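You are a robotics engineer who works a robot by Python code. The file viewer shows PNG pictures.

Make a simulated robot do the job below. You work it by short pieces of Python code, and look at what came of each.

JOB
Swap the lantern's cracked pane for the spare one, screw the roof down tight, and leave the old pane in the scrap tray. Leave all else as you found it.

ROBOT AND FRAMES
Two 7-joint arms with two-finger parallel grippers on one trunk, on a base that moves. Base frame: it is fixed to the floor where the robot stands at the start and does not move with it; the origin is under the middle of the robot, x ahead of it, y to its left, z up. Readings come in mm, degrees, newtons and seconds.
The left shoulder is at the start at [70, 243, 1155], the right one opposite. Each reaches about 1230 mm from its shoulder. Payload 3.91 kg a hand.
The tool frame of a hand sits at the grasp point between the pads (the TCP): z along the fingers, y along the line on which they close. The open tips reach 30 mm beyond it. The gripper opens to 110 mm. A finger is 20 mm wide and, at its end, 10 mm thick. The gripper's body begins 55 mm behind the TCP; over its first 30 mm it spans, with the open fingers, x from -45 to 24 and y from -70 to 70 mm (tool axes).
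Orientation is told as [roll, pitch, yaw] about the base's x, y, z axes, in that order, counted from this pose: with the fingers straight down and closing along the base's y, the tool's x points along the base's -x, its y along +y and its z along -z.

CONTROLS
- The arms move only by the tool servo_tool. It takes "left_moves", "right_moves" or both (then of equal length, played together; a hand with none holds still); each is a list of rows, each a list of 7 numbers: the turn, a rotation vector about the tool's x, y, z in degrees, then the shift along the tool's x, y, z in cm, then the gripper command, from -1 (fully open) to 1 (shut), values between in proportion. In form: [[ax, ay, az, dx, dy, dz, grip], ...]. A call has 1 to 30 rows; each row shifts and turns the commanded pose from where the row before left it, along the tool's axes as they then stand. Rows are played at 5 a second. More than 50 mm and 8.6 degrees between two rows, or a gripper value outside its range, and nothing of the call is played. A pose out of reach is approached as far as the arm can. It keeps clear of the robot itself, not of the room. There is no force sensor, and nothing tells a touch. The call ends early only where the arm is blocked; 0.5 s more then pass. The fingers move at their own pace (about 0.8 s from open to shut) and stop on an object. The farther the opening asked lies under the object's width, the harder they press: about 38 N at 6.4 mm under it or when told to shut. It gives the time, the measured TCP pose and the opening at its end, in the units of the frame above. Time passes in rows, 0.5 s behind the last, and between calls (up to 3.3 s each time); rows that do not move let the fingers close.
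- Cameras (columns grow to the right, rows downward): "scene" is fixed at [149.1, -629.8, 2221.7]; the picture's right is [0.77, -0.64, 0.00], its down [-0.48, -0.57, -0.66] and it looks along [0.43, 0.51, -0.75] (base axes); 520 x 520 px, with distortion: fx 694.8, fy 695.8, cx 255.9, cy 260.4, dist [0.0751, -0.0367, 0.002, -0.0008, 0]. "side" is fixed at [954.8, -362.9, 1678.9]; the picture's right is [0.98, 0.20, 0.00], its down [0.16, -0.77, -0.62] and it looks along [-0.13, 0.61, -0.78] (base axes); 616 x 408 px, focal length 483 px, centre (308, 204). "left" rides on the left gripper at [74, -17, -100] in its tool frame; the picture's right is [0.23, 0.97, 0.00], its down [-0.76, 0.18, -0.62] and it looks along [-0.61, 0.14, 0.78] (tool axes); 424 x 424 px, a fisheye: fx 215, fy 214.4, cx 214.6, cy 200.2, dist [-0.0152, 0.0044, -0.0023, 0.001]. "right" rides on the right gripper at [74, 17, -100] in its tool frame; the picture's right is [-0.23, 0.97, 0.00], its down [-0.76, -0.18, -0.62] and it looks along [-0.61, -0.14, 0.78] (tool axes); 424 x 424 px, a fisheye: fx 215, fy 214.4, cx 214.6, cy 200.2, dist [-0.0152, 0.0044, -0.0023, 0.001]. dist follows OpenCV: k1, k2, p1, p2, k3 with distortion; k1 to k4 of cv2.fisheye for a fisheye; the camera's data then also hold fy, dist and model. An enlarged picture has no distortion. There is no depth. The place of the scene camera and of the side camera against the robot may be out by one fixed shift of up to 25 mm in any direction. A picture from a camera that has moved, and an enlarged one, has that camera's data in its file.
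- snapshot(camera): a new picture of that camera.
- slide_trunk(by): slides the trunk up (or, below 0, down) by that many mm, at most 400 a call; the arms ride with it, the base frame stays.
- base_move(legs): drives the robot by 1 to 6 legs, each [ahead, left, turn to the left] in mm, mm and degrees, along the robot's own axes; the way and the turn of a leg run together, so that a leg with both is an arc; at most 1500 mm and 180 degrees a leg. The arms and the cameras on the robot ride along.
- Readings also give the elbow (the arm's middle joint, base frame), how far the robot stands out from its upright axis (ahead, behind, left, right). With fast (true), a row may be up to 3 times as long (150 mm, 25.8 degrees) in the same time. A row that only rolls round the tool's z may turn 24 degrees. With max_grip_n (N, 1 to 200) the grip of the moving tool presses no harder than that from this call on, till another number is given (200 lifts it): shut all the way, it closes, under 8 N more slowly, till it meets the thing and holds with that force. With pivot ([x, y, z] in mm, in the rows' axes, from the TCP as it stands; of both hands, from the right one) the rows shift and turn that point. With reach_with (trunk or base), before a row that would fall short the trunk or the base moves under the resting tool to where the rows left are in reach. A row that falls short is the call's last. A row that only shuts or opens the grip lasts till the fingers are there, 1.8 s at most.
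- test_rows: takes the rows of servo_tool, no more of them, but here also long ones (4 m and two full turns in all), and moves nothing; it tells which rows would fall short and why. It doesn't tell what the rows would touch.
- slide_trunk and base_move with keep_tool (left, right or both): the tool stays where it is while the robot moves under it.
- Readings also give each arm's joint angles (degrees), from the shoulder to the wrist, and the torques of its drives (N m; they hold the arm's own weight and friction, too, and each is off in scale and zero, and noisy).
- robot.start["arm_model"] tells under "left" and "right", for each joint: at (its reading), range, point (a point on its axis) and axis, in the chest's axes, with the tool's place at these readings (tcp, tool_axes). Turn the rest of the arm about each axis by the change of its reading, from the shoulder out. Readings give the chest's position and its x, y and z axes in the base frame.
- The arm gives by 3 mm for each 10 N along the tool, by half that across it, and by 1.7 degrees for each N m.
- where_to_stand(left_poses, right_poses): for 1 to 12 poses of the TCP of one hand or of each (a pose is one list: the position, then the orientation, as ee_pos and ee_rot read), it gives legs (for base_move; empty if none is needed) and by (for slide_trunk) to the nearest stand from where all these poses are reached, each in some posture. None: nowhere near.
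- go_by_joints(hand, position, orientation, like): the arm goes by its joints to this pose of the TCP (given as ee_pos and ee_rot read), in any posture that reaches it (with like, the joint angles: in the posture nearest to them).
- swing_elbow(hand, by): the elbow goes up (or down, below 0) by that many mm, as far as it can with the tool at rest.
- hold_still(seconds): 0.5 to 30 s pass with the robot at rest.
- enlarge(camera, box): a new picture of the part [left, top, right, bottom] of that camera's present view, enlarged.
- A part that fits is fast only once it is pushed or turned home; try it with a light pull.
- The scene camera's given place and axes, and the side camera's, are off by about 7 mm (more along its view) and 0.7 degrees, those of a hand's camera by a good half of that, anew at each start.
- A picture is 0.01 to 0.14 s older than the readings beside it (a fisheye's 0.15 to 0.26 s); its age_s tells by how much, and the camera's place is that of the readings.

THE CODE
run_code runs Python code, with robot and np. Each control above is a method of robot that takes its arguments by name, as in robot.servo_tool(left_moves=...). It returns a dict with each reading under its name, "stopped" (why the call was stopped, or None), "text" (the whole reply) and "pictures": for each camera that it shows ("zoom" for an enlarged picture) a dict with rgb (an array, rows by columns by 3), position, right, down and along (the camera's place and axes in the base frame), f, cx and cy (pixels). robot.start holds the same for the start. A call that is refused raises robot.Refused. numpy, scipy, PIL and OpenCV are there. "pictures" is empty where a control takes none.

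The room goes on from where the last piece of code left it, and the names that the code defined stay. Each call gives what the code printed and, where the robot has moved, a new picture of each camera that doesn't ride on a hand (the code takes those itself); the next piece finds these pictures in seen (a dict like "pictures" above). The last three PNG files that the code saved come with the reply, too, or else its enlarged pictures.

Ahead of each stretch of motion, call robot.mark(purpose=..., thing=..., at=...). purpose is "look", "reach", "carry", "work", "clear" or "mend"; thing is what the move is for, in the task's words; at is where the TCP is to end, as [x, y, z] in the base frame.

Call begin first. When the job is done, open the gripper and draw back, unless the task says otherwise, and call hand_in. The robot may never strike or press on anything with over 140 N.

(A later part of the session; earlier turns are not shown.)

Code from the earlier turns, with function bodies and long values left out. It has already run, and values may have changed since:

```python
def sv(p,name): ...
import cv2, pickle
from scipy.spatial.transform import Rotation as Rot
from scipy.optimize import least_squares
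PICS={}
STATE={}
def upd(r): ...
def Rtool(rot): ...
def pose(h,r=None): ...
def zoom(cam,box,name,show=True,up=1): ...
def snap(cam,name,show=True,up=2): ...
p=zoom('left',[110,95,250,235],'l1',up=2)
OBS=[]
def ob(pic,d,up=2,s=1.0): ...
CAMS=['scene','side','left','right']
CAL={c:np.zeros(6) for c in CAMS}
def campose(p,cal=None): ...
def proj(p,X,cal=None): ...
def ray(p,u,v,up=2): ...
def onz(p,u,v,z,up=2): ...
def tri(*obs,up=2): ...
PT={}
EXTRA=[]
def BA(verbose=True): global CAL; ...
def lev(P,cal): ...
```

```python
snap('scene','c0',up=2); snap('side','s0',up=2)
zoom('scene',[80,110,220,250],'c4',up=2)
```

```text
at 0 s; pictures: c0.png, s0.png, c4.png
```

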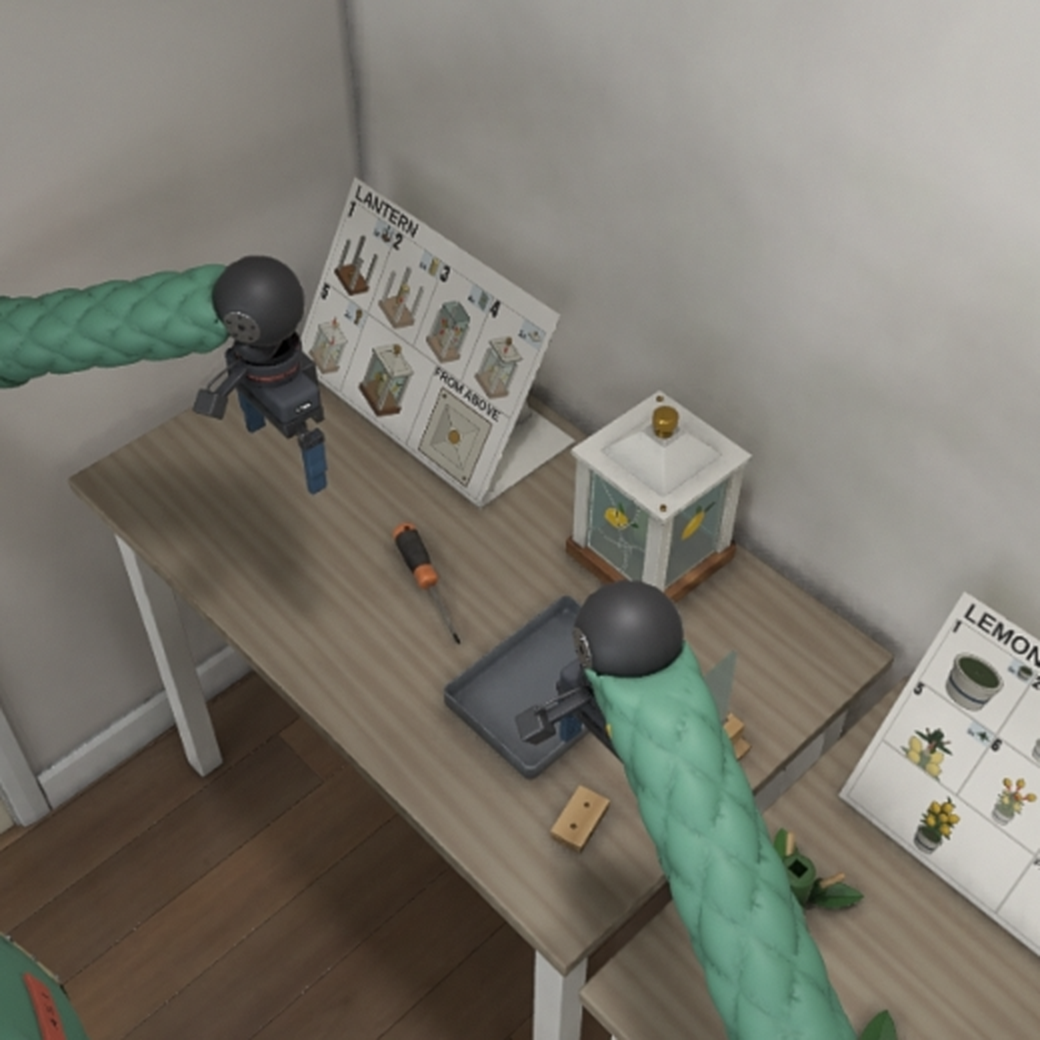

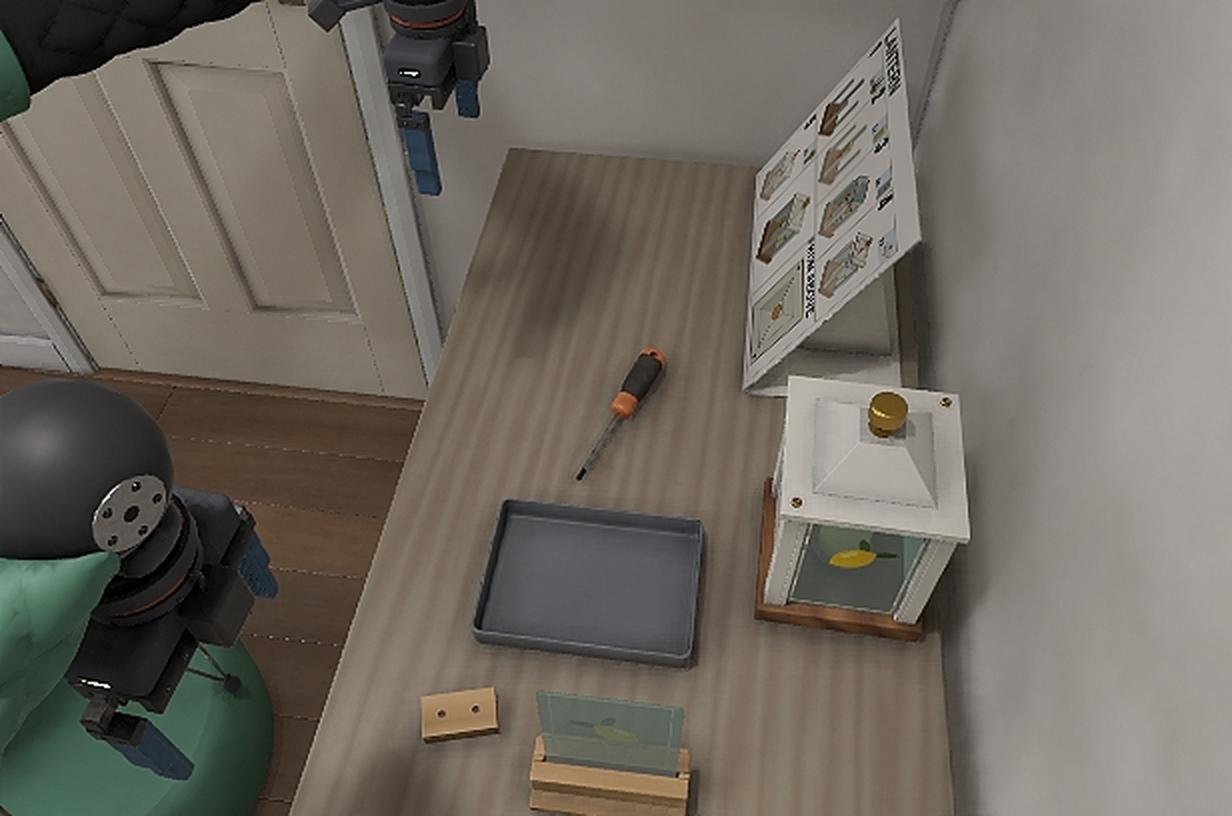

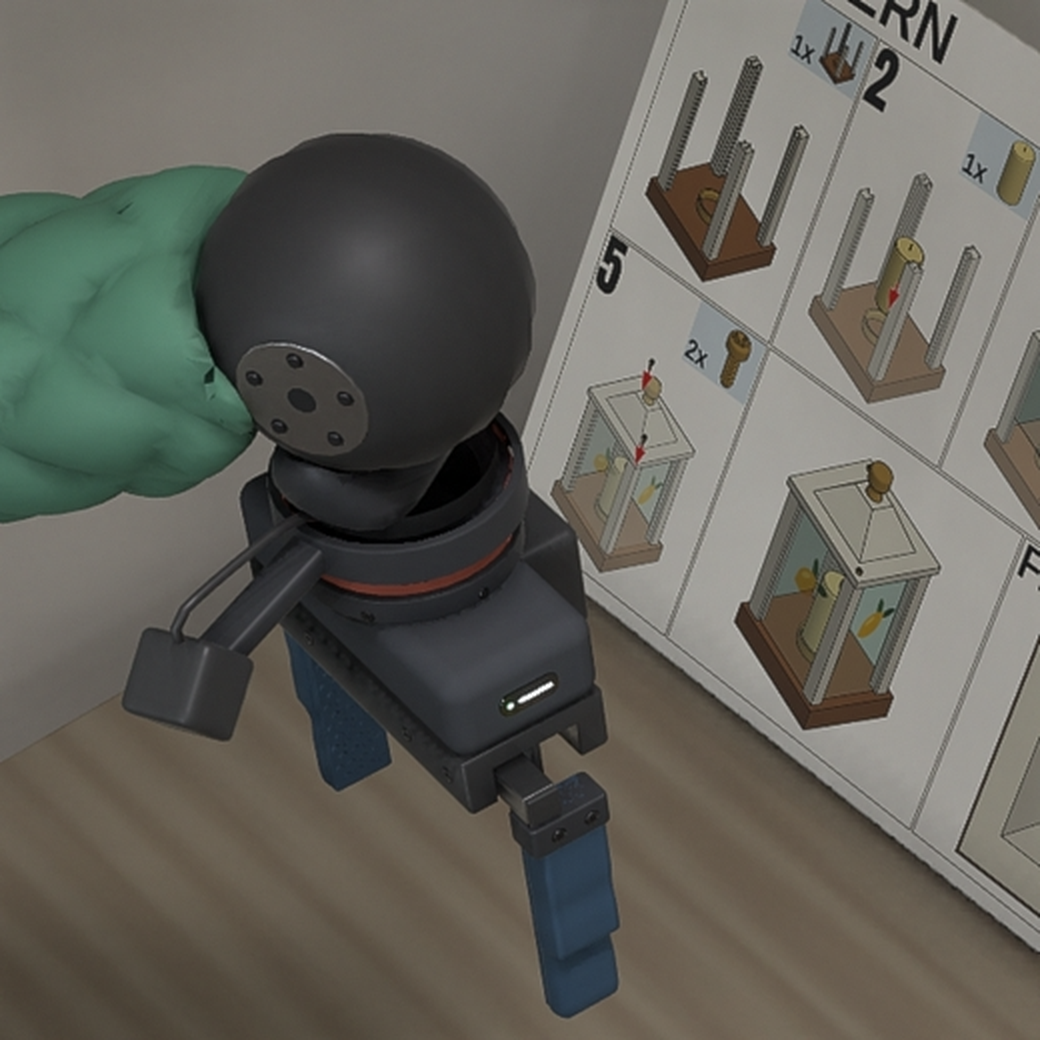

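```python
zt=761
print('table FL',tri(('c0',70,481),('s0',510,148)))
for n,(u,v) in dict(FL=(70,481),FR=(565,966),BR=(892,657),back=(545,405)).items(): print(n,onz('c0',u,v,zt))
for n,(u,v) in dict(FL=(510,148),F=(292,805),back=(942,680),back2=(955,810),back3=(915,340)).items(): print(n,onz('s0',u,v,zt))
print('card tops',tri(('c0',356,178),('s0',898,19)),tri(('c0',559,315),('s0',920,241)))
# wall corner line: intersect planes
def plane(p,a,b):
    C,d1=ray(p,*a);_,d2=ray(p,*b); n=np.cross(d1,d2);n/=np.linalg.norm(n);return n,n@C
n1,e1=plane('c0',(346,5),(362,170)); n2,e2=plane('s0',(954,5),(919,140))
for z in(900,1100,1300):
    print(np.linalg.solve(np.array([n1,n2,[0,0,1]]),[e1,e2,z]))
print('floor/wall',onz('c0',52,808,0),onz('c0',255,662,0),onz('s0',420,400,0),onz('s0',110,372,0))
print('legs',onz('c0',205,775,0))
print('base',onz('c0',50,975,300),onz('s0',272,730,300),onz('s0',272,730,200))
print('tray',[onz('s0',u,v,783) for u,v in((503,500),(705,519),(693,658),(472,630))],[onz('c0',u,v,783) for u,v in((444,691),(567,596),(530,768))])
print('pane top',tri(('s3',1136,377),('c3',914,90)),tri(('s3',1154,388),('c3',923,97)))
print('knob',tri(('s1',677,245),('c1',519,188)))
```

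```text
table FL (array([537.42, 805.66, 756.45]), array([2.38, 2.38]))
FL [535.11 797.94 761.  ]
FR [ 608.29 -183.82  761.  ]
BR [1199.45 -139.92  761.  ]
back [1156.56  492.47  761.  ]
FL [539.36 803.53 761.  ]
F [ 607.36 -173.87  761.  ]
back [1185.99   66.51  761.  ]
back2 [1197.19  -56.59  761.  ]
back3 [1153.43  522.21  761.  ]
card tops (array([1066.61,  817.83, 1024.14]), array([0.59, 0.59])) (array([1099.58,  406.78, 1020.21]), array([1.24, 1.24]))
[1146.75  924.77  900.  ]
[1140.95  917.51 1100.  ]
[1135.14  910.26 1300.  ]
floor/wall [339.07 853.34   0.  ] [784.6  894.19   0.  ] [244.78 863.91   0.  ] [-476.1   799.98    0.  ]
legs [580.3  738.97   0.  ]
base [190.04 412.92 300.  ] [362.59  17.84 300.  ] [319.64  46.26 200.  ]
tray [array([710.89, 169.06, 783.  ]), array([930.85, 189.44, 783.  ]), array([942.7 ,  29.82, 783.  ]), array([722.83,  14.67, 783.  ])] [array([715.17, 167.62, 783.  ]), array([930.58, 183.82, 783.  ]), array([727.16,  16.89, 783.  ])]
pane top (array([941.3 , -83.64, 938.41]), array([0.39, 0.39])) (array([945.02, -83.63, 932.94]), array([1.04, 1.04]))
knob (array([1073.5 ,  178.1 , 1029.73]), array([0.34, 0.34]))
at 0 s; pictures: none, as the robot has not moved
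```

```python
AM=robot.start['arm_model']
def FK(h,q,chest=None,full=False):
    m=AM[h]; T=np.eye(4); pts=[]
    for i in range(7):
        a=np.array(m['axis'][i]);a/=np.linalg.norm(a);p=np.array(m['point'][i])
        pts.append(T[:3,:3]@p+T[:3,3])
        R=Rot.from_rotvec(a*np.radians(q[i]-m['at'][i])).as_matrix()
        A=np.eye(4);A[:3,:3]=R;A[:3,3]=p-R@p;T=T@A
    P=T[:3,:3]@np.array(m['tcp'])+T[:3,3]; R=T[:3,:3]@np.array(m['tool_axes']).T
    cp,cR=chest or (np.array(STATE['chest position']),np.array(STATE['chest axes']).T)
    if full: return cp+cR@P,cR@R,[cp+cR@x for x in pts]
    return cp+cR@P,cR@R
def IK(h,P,R,q0,chest=None,w=0.02):
    rg=np.array(AM[h]['range']); q0=np.clip(q0,rg[:,0]+1,rg[:,1]-1)
    def f(q):
        p,r=FK(h,q,chest); return np.r_[p-P,Rot.from_matrix(r@R.T).as_rotvec(degrees=True)*3,w*(q-q0)*np.array([1,1,1,0,0.3,0.3,0.0])]
    s=least_squares(f,q0,bounds=(rg[:,0],rg[:,1]))
    return s.x,np.linalg.norm(s.fun[:6]),FK(h,s.x,chest,True)[2][3]
for h in('left','right'): print(FK(h,STATE[h+'_joint angles'])[0],STATE[h+'_ee_pos'])
ch=lambda dx,dz:(np.array([10.2+dx,1.4,1154.3+dz]),np.array(STATE['chest axes']).T)
for dz in(0,150):
    print('dz',dz)
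    for h,P,rot in[('left',[766,230,1140],[0,0,0]),('left',[893,370,1140],[0,0,0]),('left',[766,230,1240],[0,0,0]),('right',[812,333,785],[0,0,75]),('right',[812,333,785],[0,0,-105]),('right',[1075,178,1010],[0,0,0]),('right',[893,370,990],[0,0,0]),('right',[760,300,940],[0,0,90]),('right',[883,-88,920],[0,0,0])]:
        print(h,P,rot,*IK(h,np.array(P),Rtool(rot),np.array(STATE[h+'_joint angles']),ch(140,dz)))
zoom('side',[275,168,379,245],'s5',up=2)
zoom('left',[172,135,242,195],'l2',up=2)
```

```text
[ 634.47  342.3  1145.34] [645.2, 343.6, 1137.9]
[ 647.93 -177.77 1127.08] [658.2, -176.7, 1120.4]
dz 0
left [766, 230, 1140] [0, 0, 0] [  82.81   51.36  -60.03  120.31   98.76 -113.22   69.57] 0.0007699674697390602 [ 572.25  644.99 1128.04]
left [893, 370, 1140] [0, 0, 0] [  81.93   55.01  -59.72  101.45   90.03 -114.08   45.22] 0.0004847961838435383 [ 545.65  667.33 1126.33]
left [766, 230, 1240] [0, 0, 0] [  95.89   50.34  -64.59  115.26  107.46 -115.     69.69] 0.004275435524727884 [ 577.37  637.56 1208.94]
right [812, 333, 785] [0, 0, 75] [  70.82   -4.99  -86.93   78.64 -109.66   90.75 -172.  ] 0.005983426218845987 [ 716.38 -158.3   980.93]
right [812, 333, 785] [0, 0, -105] [  67.81   -5.24  -83.28   78.66 -113.42   93.77    6.81] 0.0033251246330546036 [ 707.12 -156.24  956.89]
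right [1075, 178, 1010] [0, 0, 0] [  84.44   -1.68  -71.97   53.35 -105.55  101.04 -127.36] 0.004020490088606038 [ 748.06 -191.21 1114.18]
right [893, 370, 990] [0, 0, 0] [  82.31  -11.99  -75.79   64.91 -103.73  100.9  -105.35] 0.004168250854306574 [ 728.    -94.76 1094.23]
right [760, 300, 940] [0, 0, 90] [  91.99   -0.58  -94.69   93.77  -90.02   85.11 -172.  ] 12.634521352813945 [ 750.13 -199.79 1170.73]
right [883, -88, 920] [0, 0, 0] [  73.43   35.45  -73.64  105.11 -101.42   99.66 -113.23] 0.0007465293640406188 [ 654.94 -526.99 1033.49]
dz 150
left [766, 230, 1140] [0, 0, 0] [  72.83   54.47  -66.57  123.77   86.83 -103.18   66.91] 0.0006140225948609654 [ 541.1   662.97 1218.17]
left [893, 370, 1140] [0, 0, 0] [  73.03   57.97  -65.07  104.63   83.86 -102.25   44.06] 0.0004078592175737255 [ 516.2   683.27 1227.96]
left [766, 230, 1240] [0, 0, 0] [  79.42   52.67  -62.06  122.03   94.97 -109.89   68.67] 0.0006525074006033328 [ 561.21  652.76 1257.14]
right [812, 333, 785] [0, 0, 75] [  75.67   -9.14 -110.26   69.81  -97.81   68.6  -172.  ] 0.08972139058181867 [ 718.71 -121.99 1161.75]
right [812, 333, 785] [0, 0, -105] [  58.56   -6.66  -86.22   69.82 -121.85   86.02    1.56] 0.0036445732977768946 [ 665.82 -142.81 1029.12]
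right [1075, 178, 1010] [0, 0, 0] [  76.     -1.78  -74.72   51.99 -110.67   93.34 -128.72] 0.00394951388963319 [ 735.71 -189.7  1184.  ]
right [893, 370, 990] [0, 0, 0] [  72.71  -11.87  -79.63   62.99 -111.43   94.27 -107.49] 0.004184081969124291 [ 710.09  -95.37 1156.32]
right [760, 300, 940] [0, 0, 90] [  92.56   -4.4  -111.78   90.8   -90.06   67.87 -172.  ] 11.374979224951193 [ 746.59 -166.45 1315.23]
right [883, -88, 920] [0, 0, 0] [  65.4    34.99  -78.89  101.3  -110.24   90.51 -115.75] 0.0010072146094101428 [ 634.74 -522.6  1118.41]
at 0 s; pictures: s5.png, l2.png
```

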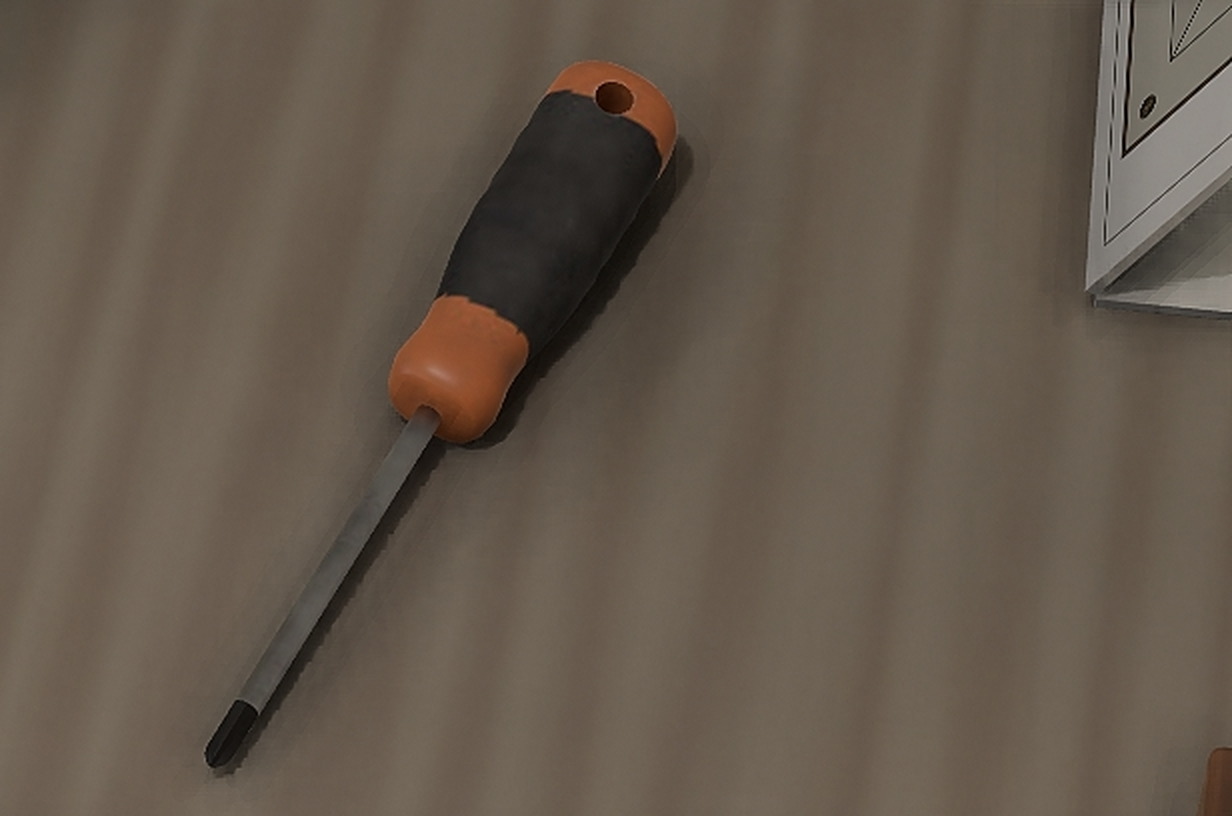

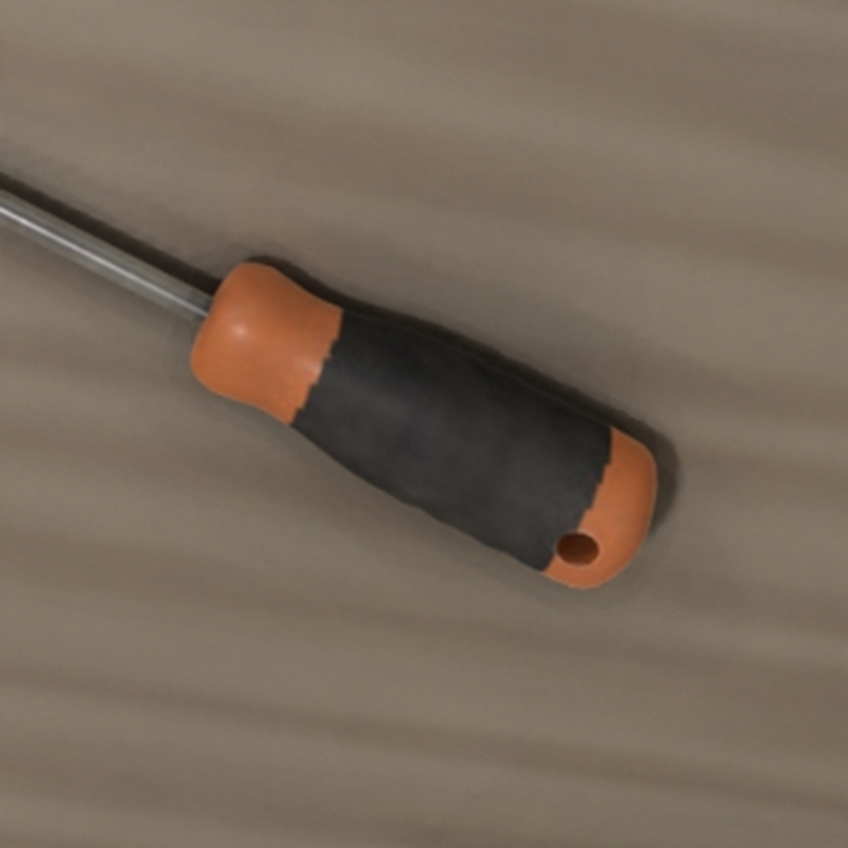

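```python
def show(r=None):
    r=r or STATE
    print('t',r['time'],'stopped',r.get('stopped'))
    for h in('left','right'):
        print(h,np.array(r[h+'_ee_pos']),np.array(r[h+'_ee_rot']),'w',r[h+'_width'],'q',np.array(r[h+'_joint angles']),'elb',np.array(r[h+'_elbow']))
show()
robot.mark(purpose='reach',thing='screwdriver',at=[812,333,794])
r=upd(robot.base_move(legs=[[140,0,0]])); print(r['text'])
r=upd(robot.slide_trunk(by=110)); print(r['text'])
```

```text
t 0.0 stopped None
left [ 645.2  343.6 1137.9] [0.  0.1 0.1] w 110.0 q [  81.5   61.8  -58.1  118.1   97.9 -113.1   56.7] elb [ 352.8  700.1 1132.9]
right [ 658.2 -176.7 1120.4] [-0.1  0.  -0.1] w 110.3 q [  84.    45.8  -63.5  117.7  -83.6  111.5 -107.9] elb [ 471.  -608.5 1128.5]
time: 1.8
left_ee_pos: [783.5, 344.2, 1138.5]
left_ee_rot: [-0.1, 0.2, 0.1]
left_width: 110.0
left_joint angles: [81.5, 62.0, -58.0, 118.3, 98.1, -113.1, 56.8]
left_joint torques: [39.6, 4.97, 14.83, -1.37, 0.39, 0.38, 0.51]
left_elbow: [490.8, 705.5, 1131.5]
right_ee_pos: [797.4, -175.5, 1121.7]
right_ee_rot: [-0.1, 0.0, -0.1]
right_width: 110.3
right_joint angles: [84.0, 45.8, -63.4, 117.9, -83.5, 111.6, -107.7]
right_joint torques: [38.2, 2.94, 20.09, -1.97, -0.33, -0.51, 0.13]
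right_elbow: [607.0, -609.1, 1128.8]
trunk travel left (down, up): [-600.0, 340.0]
robot x, y, heading: [141.1, 3.2, 0.2]
stands out: [716.0, 270.0, 801.0, 698.0]
chest position: [151.2, 1.6, 1154.2]
chest axes: [[0.9999, 0.0001, -0.0112], [-0.0001, 1.0, -0.0011], [0.0112, 0.0011, 0.9999]]
time: 3.8
left_ee_pos: [784.3, 342.8, 1249.0]
left_ee_rot: [-0.1, 0.1, 0.1]
left_width: 110.0
left_joint angles: [81.0, 61.8, -57.7, 118.2, 97.8, -113.2, 56.8]
left_joint torques: [40.22, 4.15, 14.65, -1.47, 0.45, 0.33, 0.54]
left_elbow: [488.4, 700.6, 1242.1]
right_ee_pos: [797.0, -176.8, 1230.0]
right_ee_rot: [-0.1, 0.1, -0.1]
right_width: 110.3
right_joint angles: [83.8, 45.8, -63.4, 117.8, -83.7, 111.5, -107.8]
right_joint torques: [39.2, 2.22, 20.0, -2.43, -0.15, -0.38, 0.17]
right_elbow: [607.0, -608.0, 1241.3]
trunk travel left (down, up): [-710.0, 230.0]
robot x, y, heading: [140.7, 3.2, 0.2]
stands out: [717.0, 270.0, 800.0, 698.0]
chest position: [149.9, 0.7, 1264.6]
chest axes: [[1.0, 0.0001, -0.0091], [-0.0001, 1.0, -0.0011], [0.0091, 0.0011, 1.0]]
at 4 s; pictures: scene, side
```

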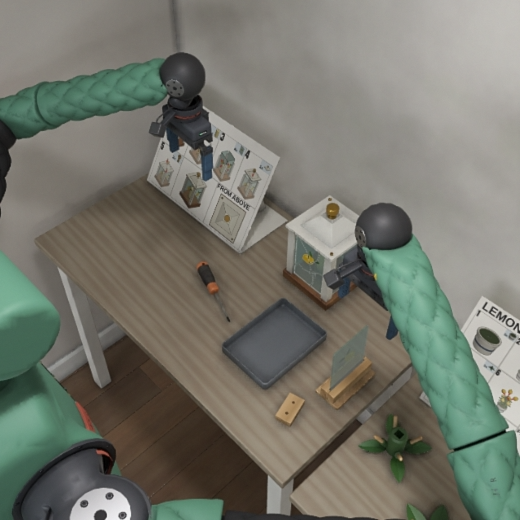

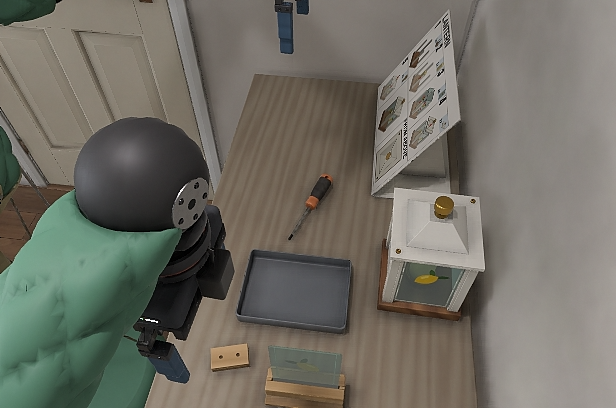

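```python
zoom('scene',[300,320,390,410],'c5',up=2)
snap('right','r2'); snap('left','l3')
```

```text
at 4 s; pictures: c5.png, r2.png, l3.png
```

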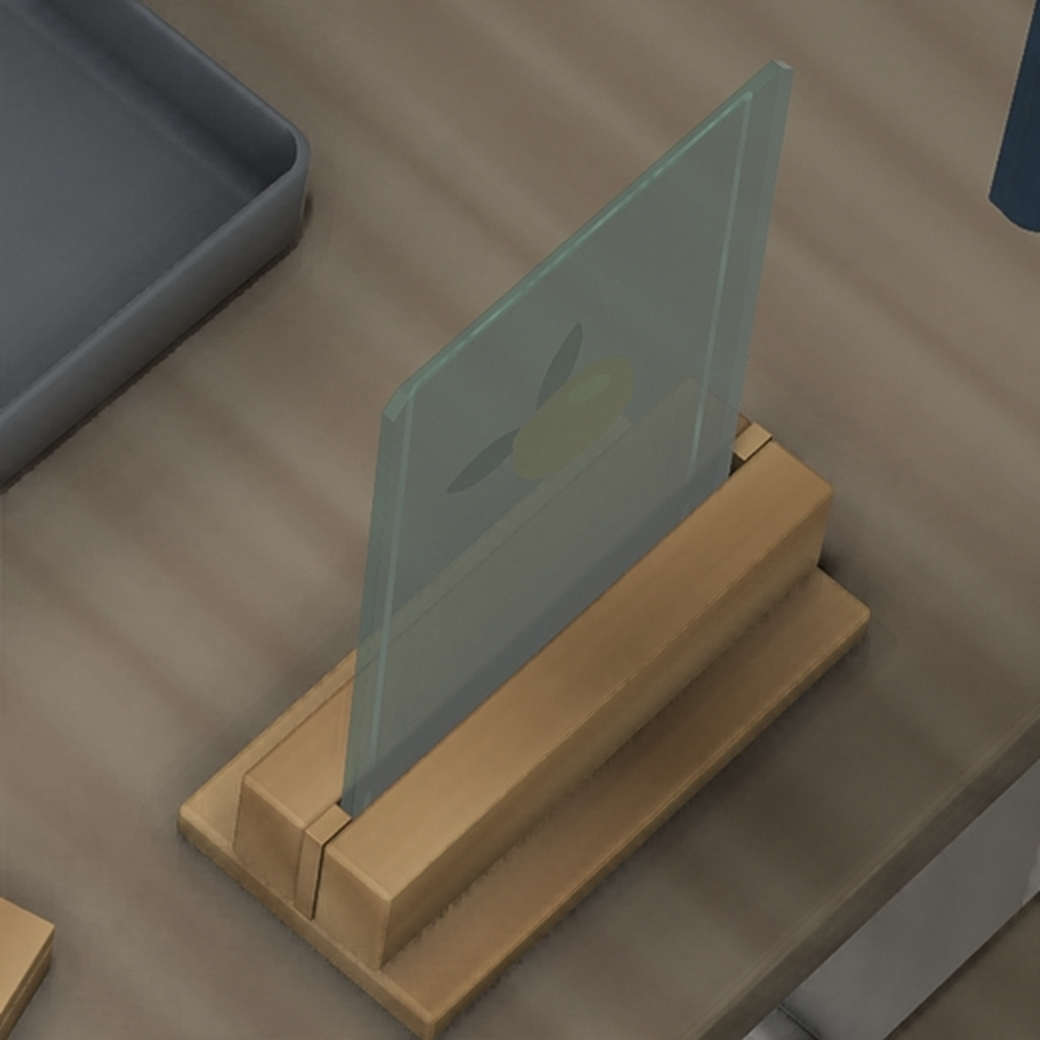

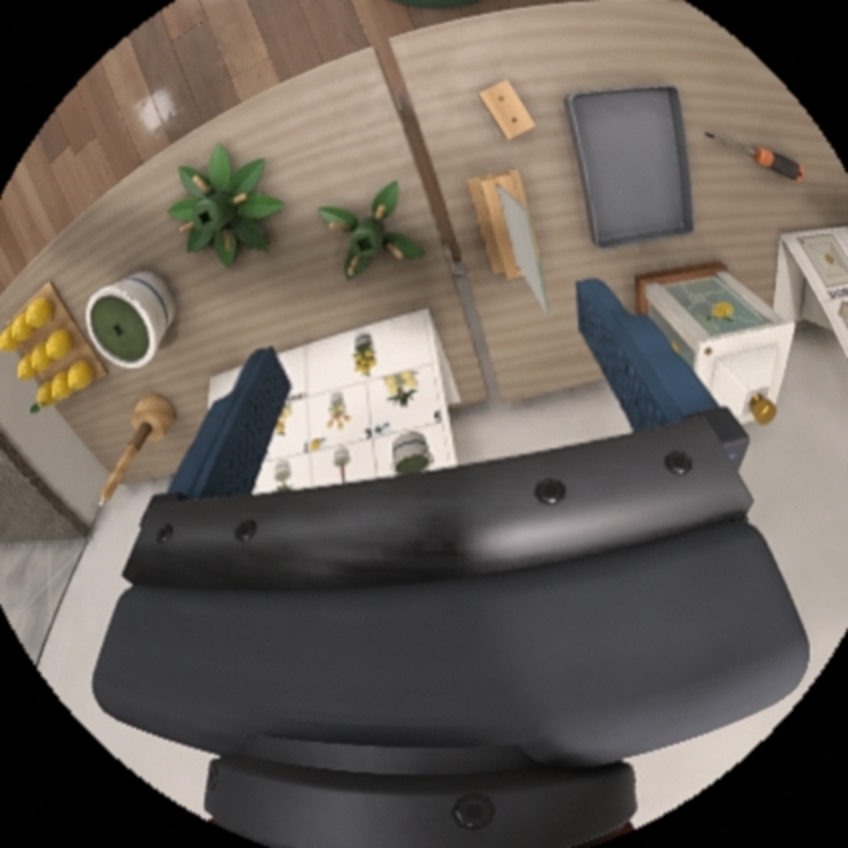

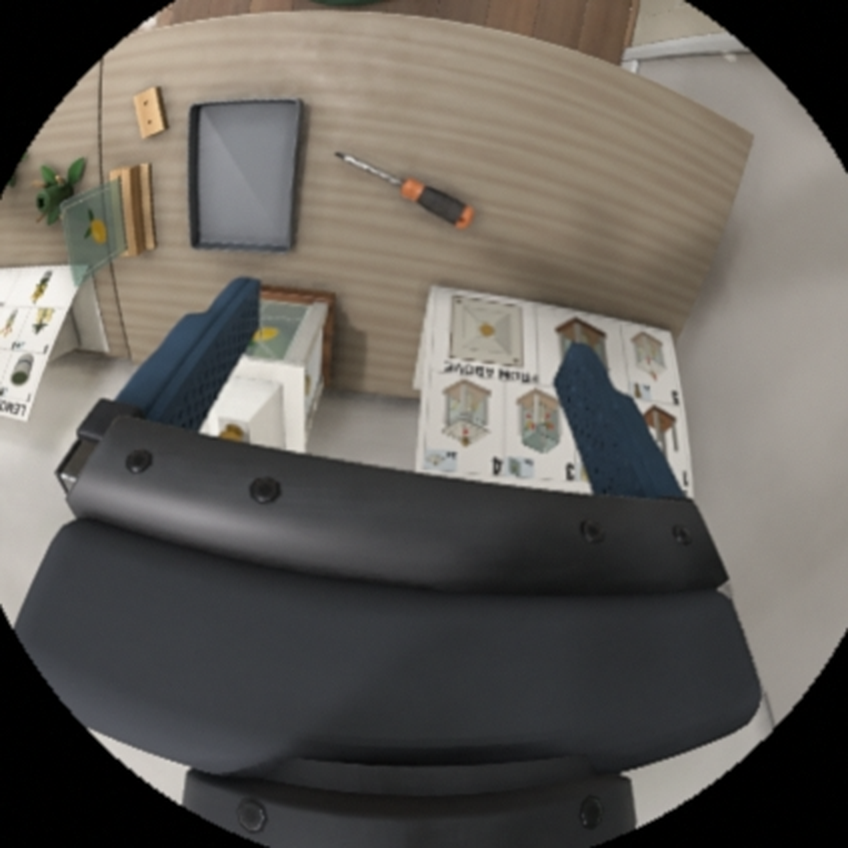

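```python
zoom('right',[225,30,295,100],'r3',up=2)
zoom('right',[335,105,410,215],'r4',up=2)
zoom('left',[135,65,245,215],'l4',up=2)
```

```text
at 4 s; pictures: r3.png, r4.png, l4.png
```

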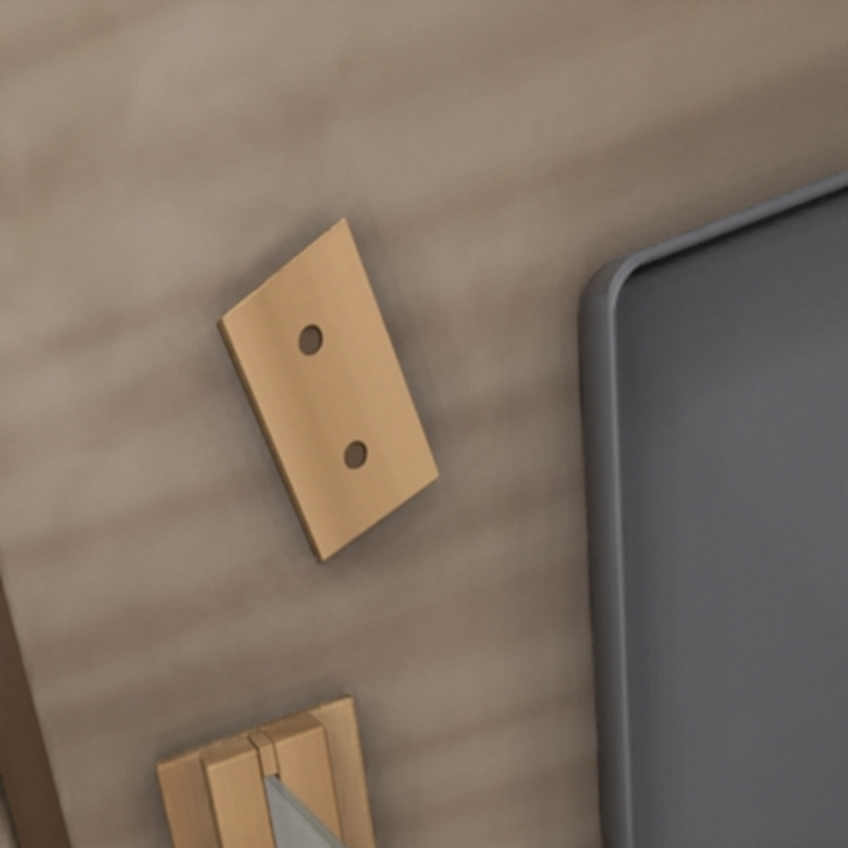

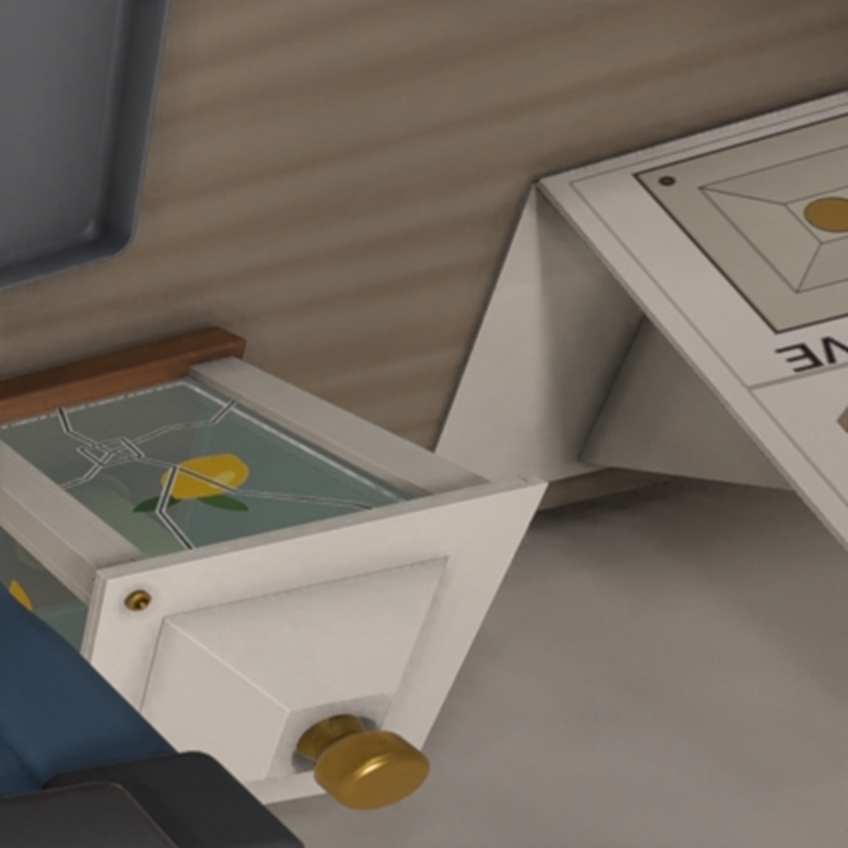

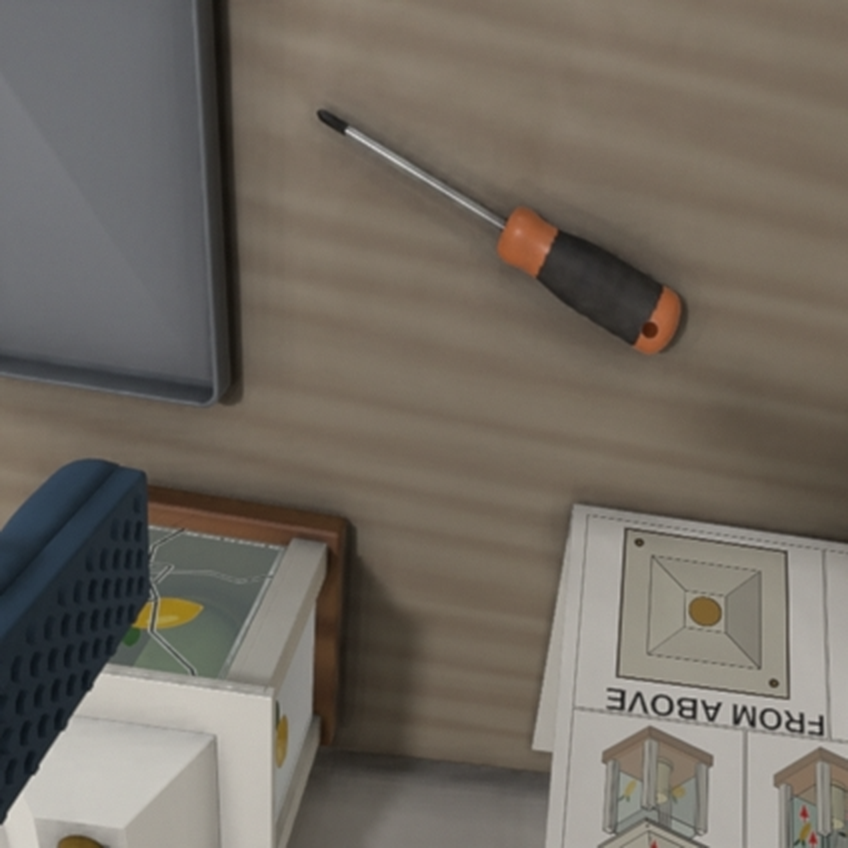

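```python
ob('r3',dict(bk01=(345,218),bk11=(439,475),bk10=(324,560),bk00=(224,320),h1=(311,340),h2=(356,455)))
ob('r4',dict(card=(540,181),cdot=(667,181),rf01=(546,483),rf00=(106,578),scA=(143,602),pb00=(173,620),pb01=(446,558),pt00=(289,710)))
ob('l4',dict(sdtip=(319,113),sdb=(346,129),sdh=(651,330),card=(574,505),cdot=(639,542),rf01=(271,695),pb01=(214,736),pt01=(124,829)))
ob('l1',dict(cdot=(669,704))); ob('s4',dict(cdot=(1065,95))); ob('s5',dict(cdot=(1147,106),sdh=(614,98),sdb=(247,704),sdj=(429,411)))
POFF={}
def pkey(p): return (p['cam'],round(p['st']['time'],2)) if p['cam'] in('left','right') else None
def campose(p,cal=None):
    cal=cal or CAL
    R=np.array([p['right'],p['down'],p['along']],float).T
    U,_,Vt=np.linalg.svd(R); R=U@Vt
    c=cal[p['cam']]; C=np.array(p['position'],float)+R@c[3:]; R=R@Rot.from_rotvec(c[:3],degrees=True).as_matrix()
    k=pkey(p)
    if k in cal:
        o=cal[k]; C=C+o[3:]; R=Rot.from_rotvec(o[:3],degrees=True).as_matrix()@R
    return C,R
from collections import defaultdict
def BA(verbose=True,only=None):
    g=defaultdict(list)
    for o in OBS: g[o[1]].append(o)
    names=[k for k in g if len(g[k])>=2]
    keys=sorted({pkey(PICS[o[0]]) for o in OBS if o[1] in names}-{None})
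    cams=CAMS+keys; n=6*len(cams)
    x0=[]
    for k in names: x0+=list(PT[k] if k in PT else tri(*[(o[0],o[2],o[3]) for o in g[k]],up=1)[0])
    x0=np.r_[np.concatenate([CAL.get(c,np.zeros(6)) for c in cams]),np.zeros(3),x0]
    bypic=defaultdict(list)
    for o in OBS:
        if o[1] in names: bypic[o[0]].append(o)
    def un(x):
        return {c:x[6*i:6*i+6] for i,c in enumerate(cams)},x[n:n+3],{k:x[n+3+3*i:n+6+3*i] for i,k in enumerate(names)}
    def f(x):
        cal,sh,P=un(x); r=[]
        for pic,os in bypic.items():
            uv=proj(pic,np.array([P[o[1]] for o in os]),cal)
            r+=list(((uv-np.array([o[2:4] for o in os]))/np.array([[o[4]] for o in os])).ravel())
        for c in('scene','side'):
            p=robot.start['pictures'][c]; R=np.array([p['right'],p['down'],p['along']]).T
            r+=list(cal[c][:3]/0.45)+list((cal[c][3:]-R.T@sh)/np.array([4,4,7]))
        for c in('left','right'): r+=list(cal[c][:3]/0.25)+list(cal[c][3:]/2.5)
        for k in keys: r+=list(cal[k][:3]/0.07)+list(cal[k][3:]/0.7)
        r+=list(sh/12)
        for e in EXTRA: r+=list(e(P,cal))
        return np.array(r)
    s=least_squares(f,x0,loss='soft_l1',f_scale=2.0,max_nfev=25)
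    cal,sh,P=un(s.x); CAL.update(cal); PT.update(P)
    cov=np.linalg.inv(s.jac.T@s.jac); sd=np.sqrt(np.diag(cov))
    if verbose:
        print('cost',s.cost,'shift',sh)
        for i,c in enumerate(cams): print(c,cal[c],sd[6*i:6*i+6] if i<4 else '')
        for i,k in enumerate(names):
            if only is None or any(k.startswith(o) for o in only):
                print(k,P[k],sd[n+3+3*i:n+6+3*i],' '.join('%s:%.1f'%(o[0],np.linalg.norm(proj(o[0],P[k])-o[2:4])) for o in g[k]))
BA()
ax=PT['sdj']-PT['sdb']; ax/=np.linalg.norm(ax); print('axis',ax,np.degrees(np.arctan2(ax[1],ax[0])))
def axdist(p,u,v,P0,ax):
    C,d=ray(p,u,v); n=np.cross(d,ax); nn=np.linalg.norm(n)
    t=np.linalg.lstsq(np.c_[ax,-d],C-P0,rcond=None)[0]
    return round(t[0],1),round((C-P0)@n/nn,1)
for uv in[(250,262),(200,382),(300,291),(255,404),(343,309),(293,424),(430,329),(375,484),(611,427),(545,572),(648,450),(595,587),(645,530)]:
    print(uv,axdist('l2',*uv,PT['sdtip'],ax))
print('pane',tri(('s3',1136,377),('c5',779,61)),tri(('s3',572,310),('c5',401,383)),tri(('s3',553,324),('c5',393,423)))
```

```text
cost 27.6232419286616 shift [  1.56 -10.49  -5.53]
scene [-0.17 -0.12 -0.43  8.48  8.75  0.09] [0.16 0.16 0.16 4.88 4.92 5.69]
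side [-0.06 -0.16  0.23 -1.2  12.74 -2.5 ] [0.16 0.2  0.17 3.7  3.16 3.45]
left [-0.02  0.22  0.18  1.98 -0.08  3.08] [0.2  0.24 0.18 2.42 2.1  2.42]
right [-0.1   0.01  0.02 -2.14  0.87 -2.59] [0.18 0.16 0.16 2.38 2.1  2.35]
('left', 0.0) [-0.01 -0.01 -0.02  0.11 -0.17 -0.06] 
('left', 3.8) [ 0.04  0.01  0.01 -0.02  0.35 -0.11] 
('right', 0.0) [ 0.01 -0.03 -0.03  0.37  0.09  0.09] 
('right', 3.8) [-0.01  0.02  0.03 -0.48 -0.23  0.1 ] 
rf01 [994.46 254.44 959.74] [2.9  2.68 2.82] s1:0.1 c1:0.9 r4:0.8 l4:1.4
rf11 [1154.56  262.07  959.72] [3.4  2.89 2.84] s1:0.4 c1:0.5
pb01 [1021.9   229.57  959.87] [2.95 2.66 2.82] s1:0.6 c1:0.4 r4:1.0 l4:0.9
pb00 [1026.85  122.35  959.82] [2.91 2.52 2.83] s1:0.5 c1:0.6 r4:4.8
pt00 [1059.45  157.86  995.62] [3.01 2.64 2.84] s1:0.1 c1:0.2 r4:0.1
pt10 [1099.4   160.34  994.79] [3.15 2.72 2.95] s1:0.3 c1:0.4
pt01 [1057.86  197.48  995.94] [3.02 2.66 2.79] s1:0.2 c1:0.3 l4:0.6
scB [1141.85  248.54  964.59] [3.4  2.97 3.17] s1:0.3 c1:0.5
scA [1013.72  108.76  963.91] [2.86 2.55 2.86] s1:0.0 c1:0.1 r4:0.2
rf00 [1001.56   94.54  959.71] [2.83 2.47 2.82] s2:0.7 c1:0.6 r4:1.1
rf10 [1161.9   102.51  959.77] [3.33 2.65 2.84] s2:0.5 c1:0.7
pb10 [1134.58  127.39  959.78] [3.24 2.64 2.84] s2:0.3 c1:0.4
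bk01 [695.69 -59.41 774.62] [2.49 2.53 3.26] s3:0.3 c3:0.3 r1:1.5 r3:0.3
bk11 [761.52 -35.85 774.6 ] [2.53 2.53 3.26] s3:0.3 c3:0.5 r1:0.7 r3:0.4
bk10 [774.98 -72.9  774.58] [2.55 2.55 3.26] s3:0.7 c3:0.3 r1:1.4 r3:0.1
bk00 [709.28 -96.52 774.59] [2.51 2.55 3.26] s3:0.5 c3:0.3 r1:1.1 r3:0.8
h1 [720.12 -71.51 774.64] [2.51 2.53 3.26] s3:0.3 c3:0.2 r1:0.6 r3:0.2
h2 [750.36 -60.69 774.63] [2.53 2.53 3.26] s3:0.3 c3:0.3 r1:0.4 r3:0.1
sdtip [784.24 223.4  761.39] [2.64 2.71 3.47] s4:0.8 c2:0.6 l1:1.2 r1:1.0 l4:0.4
sdb [787.57 238.71 764.52] [2.64 2.71 3.45] s4:0.8 c2:0.5 l1:1.6 r1:0.9 l4:1.0 s5:1.0
sdh [837.67 406.58 788.09] [2.84 3.12 3.6 ] s4:0.4 c2:0.4 l1:0.2 l4:0.4 s5:0.4
sdj [810.99 321.92 769.13] [2.74 3.08 3.78] s4:1.3 c2:0.5 s5:0.6
card [952.07 392.19 762.09] [3.17 3.28 3.83] s4:0.4 c2:1.2 l1:0.6 r4:0.3 l4:0.4
cdot [958.74 434.6  780.93] [3.16 3.39 3.76] r4:0.3 l4:0.3 l1:0.2 s4:0.3 s5:0.3
axis [0.27 0.96 0.05] 74.277180106301
(250, 262) (np.float64(106.4), np.float64(-12.8))
(200, 382) (np.float64(107.7), np.float64(13.7))
(300, 291) (np.float64(118.1), np.float64(-12.2))
(255, 404) (np.float64(119.8), np.float64(12.6))
(343, 309) (np.float64(127.6), np.float64(-13.0))
(293, 424) (np.float64(128.7), np.float64(12.8))
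(430, 329) (np.float64(145.6), np.float64(-17.6))
(375, 484) (np.float64(149.7), np.float64(16.3))
(611, 427) (np.float64(189.7), np.float64(-17.1))
(545, 572) (np.float64(191.1), np.float64(16.8))
(648, 450) (np.float64(199.2), np.float64(-16.4))
(595, 587) (np.float64(202.6), np.float64(14.9))
(645, 530) (np.float64(206.8), np.float64(-0.9))
pane (array([943.76, -84.31, 936.41]), array([0.4, 0.4])) (array([833.8 , -92.62, 936.98]), array([0.26, 0.26])) (array([829.89, -94.54, 930.51]), array([0.57, 0.57]))
at 4 s; pictures: none, as the robot has not moved
```

```python
from scipy.interpolate import CubicSpline, PchipInterpolator
CMD={'left':[np.array([784.,343.3,1248.6]),Rtool([-0.05,0.1,0.1]),-1.0],'right':[np.array([797.2,-176.3,1230.6]),Rtool([-0.1,0.05,-0.1]),-1.0]}
def G(w): return float(np.clip(1-2*w/110.,-1,1))
def eul(R): return Rot.from_matrix(R@np.diag([-1,1,-1.])).as_euler('xyz',degrees=True)
def plan(h,wps,step=38,astep=7,n=None,start=None,ease=True,nmin=2):
    """wps: list of (P,R,g); None keeps the value. Gives list of poses."""
    cur=start or CMD[h]; W=[(np.array(cur[0],float),cur[1],cur[2])]
    for P,R,g in wps:
        W.append((W[-1][0] if P is None else np.array(P,float),W[-1][1] if R is None else R,W[-1][2] if g is None else g))
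    rv=[Rot.from_matrix(a[1].T@b[1]).as_rotvec() for a,b in zip(W,W[1:])]
    L=[max(np.linalg.norm(b[0]-a[0])/step,np.degrees(np.linalg.norm(v))/astep,1e-3) for a,b,v in zip(W,W[1:],rv)]
    S=np.r_[0,np.cumsum(L)]
    sp=PchipInterpolator(S,np.array([w[0] for w in W])) 
    N=n or max(nmin,int(np.ceil(S[-1]+(2 if ease and S[-1]>2 else 0))))
    v=np.ones(N)
    if ease and N>=5: v[0]=v[-1]=0.35; v[1]=v[-2]=0.75
    ss=np.cumsum(v)/v.sum()*S[-1]; out=[]
    for s in ss:
        i=min(np.searchsorted(S,s,side='right')-1,len(L)-1); u=min(1,(s-S[i])/L[i])
        out.append((sp(min(s,S[-1])),W[i][1]@Rot.from_rotvec(rv[i]*u).as_matrix(),W[i][2]+(W[i+1][2]-W[i][2])*u))
    return out
def rows(h,poses,start=None):
    P,R,_=start or CMD[h]; o=[]
    for p,r,g in poses:
        o.append([float(x) for x in np.r_[Rot.from_matrix(R.T@r).as_rotvec(degrees=True),R.T@(p-P)/10,np.clip(g,-1,1)]]); P,R=p,r
    return o
def err(h):
    P,R=pose(h); return P-CMD[h][0],Rot.from_matrix(R@CMD[h][1].T).as_rotvec(degrees=True)
LOG=[]
def play(left=None,right=None,quiet=False,**kw):
    d={k:v for k,v in(('left',left),('right',right)) if v}
    N=max(len(v) for v in d.values())
    for k in d: d[k]=list(d[k])+[d[k][-1]]*(N-len(d[k]))
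    for i in range(0,N,30):
        a={k+'_moves':rows(k,v[i:i+30]) for k,v in d.items()}
        r=upd(robot.servo_tool(**a,**kw))
        for k,v in d.items(): CMD[k]=list(v[i:i+30][-1])
        LOG.append({k:v for k,v in r.items() if k!='pictures'})
        if r['stopped']:
            print('STOPPED',r['text']); return r
    if not quiet:
        for k in d:
            e=err(k); print('t',r['time'],k,np.array(r[k+'_ee_pos']),np.array(r[k+'_ee_rot']),'w',r[k+'_width'],'err',e[0],e[1],'\n   q',np.array(r[k+'_joint angles']),'tq',np.array(r[k+'_joint torques']),'elb',np.array(r[k+'_elbow']))
    return r
def test(left=None,right=None,**kw):
    d={k:v for k,v in(('left',left),('right',right)) if v}
    N=max(len(v) for v in d.values())
    for k in d:
        d[k]=list(d[k])+[d[k][-1]]*(N-len(d[k]))
        if N>30: d[k]=[d[k][int(round(i))] for i in np.linspace(0,N-1,30)]
    r=robot.test_rows(**{k+'_moves':rows(k,v) for k,v in d.items()},**kw); print(N,r['text'])
def frame(x=None,y=None,z=None):
    z=np.array(z,float);z/=np.linalg.norm(z)
    if x is not None:
        x=np.array(x,float);x-=z*(x@z);x/=np.linalg.norm(x);y=np.cross(z,x)
    else:
        y=np.array(y,float);y-=z*(y@z);y/=np.linalg.norm(y);x=np.cross(y,z)
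    return np.c_[x,y,z]
sd_ax=np.array([0.2705,0.9613,0.052]); sd_ax/=np.linalg.norm(sd_ax)
zz=np.array([0,0,-1.]); zz-=sd_ax*(zz@sd_ax)
Rpick=frame(x=sd_ax,z=zz); print(eul(Rpick))
Ppre=np.array([815.5,335,865])
tr=plan('right',[([800,90,1010],Rtool([0,0,-60]),G(80)),(Ppre,Rpick,G(52))])
test(right=tr)
print(np.round(rows('right',tr),1))
```

```text
[   0.      2.98 -105.72]
19 every row is in reach
[[-0.   0.   2.2  0.   0.9  0.9 -1. ]
 [-0.   0.   4.8  0.1  2.   1.9 -0.9]
 [-0.   0.   6.4  0.3  2.7  2.5 -0.9]
 [-0.   0.   6.4  0.6  2.7  2.5 -0.8]
 [-0.   0.   6.4  0.9  2.6  2.4 -0.8]
 [-0.   0.   6.4  1.2  2.6  2.3 -0.7]
 [-0.   0.   6.4  1.5  2.4  2.3 -0.6]
 [-0.   0.   6.4  1.8  2.3  2.2 -0.6]
 [-0.   0.   6.4  2.   2.1  2.2 -0.5]
 [-0.   0.   6.4  2.3  1.9  2.1 -0.5]
 [-0.1  0.2  6.   2.5  1.6  2.1 -0.4]
 [-0.2  0.4  5.9  2.7  1.4  2.  -0.3]
 [-0.2  0.4  5.9  2.8  1.2  2.  -0.3]
 [-0.2  0.4  5.9  2.9  1.   2.  -0.2]
 [-0.2  0.4  5.9  3.1  0.7  1.9 -0.1]
 [-0.2  0.4  5.9  3.1  0.4  1.9 -0.1]
 [-0.2  0.4  5.9  3.2  0.1  1.9 -0. ]
 [-0.1  0.3  4.4  2.4 -0.2  1.4  0. ]
 [-0.1  0.1  2.1  1.1 -0.2  0.6  0.1]]
at 4 s; pictures: scene, side
```

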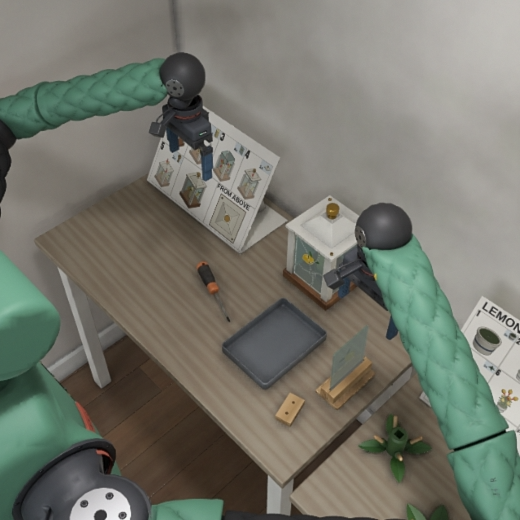

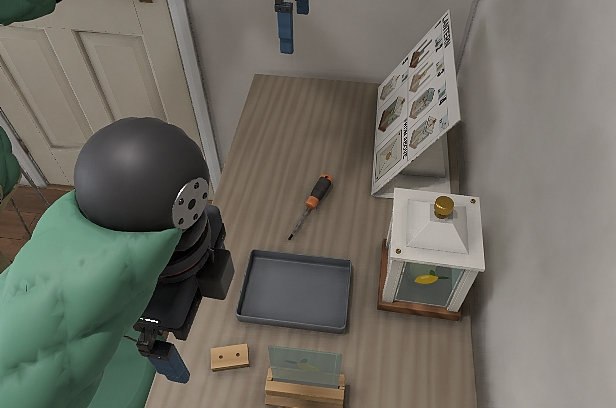

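```python
robot.mark(purpose='reach',thing='screwdriver',at=[815,335,792])
r=play(right=tr)
snap('right','r5')
zoom('right',[140,60,300,220],'r6',up=2)
zoom('side',[250,110,400,250],'s6',up=2)
```

```text
t 9.2 right [812.4 333.3 864.8] [  -0.1    3.  -105.5] w 52.2 err [-3.1 -1.7 -0.2] [0.05 0.09 0.22] 
   q [  70.1   -3.3  -88.5   80.9 -110.9   86.     9.6] tq [43.76 -8.7  21.13  4.14 -0.36 -0.55  0.02] elb [ 715.7 -172.1 1082.6]
at 9 s; pictures: scene, side, r5.png, r6.png, s6.png
```

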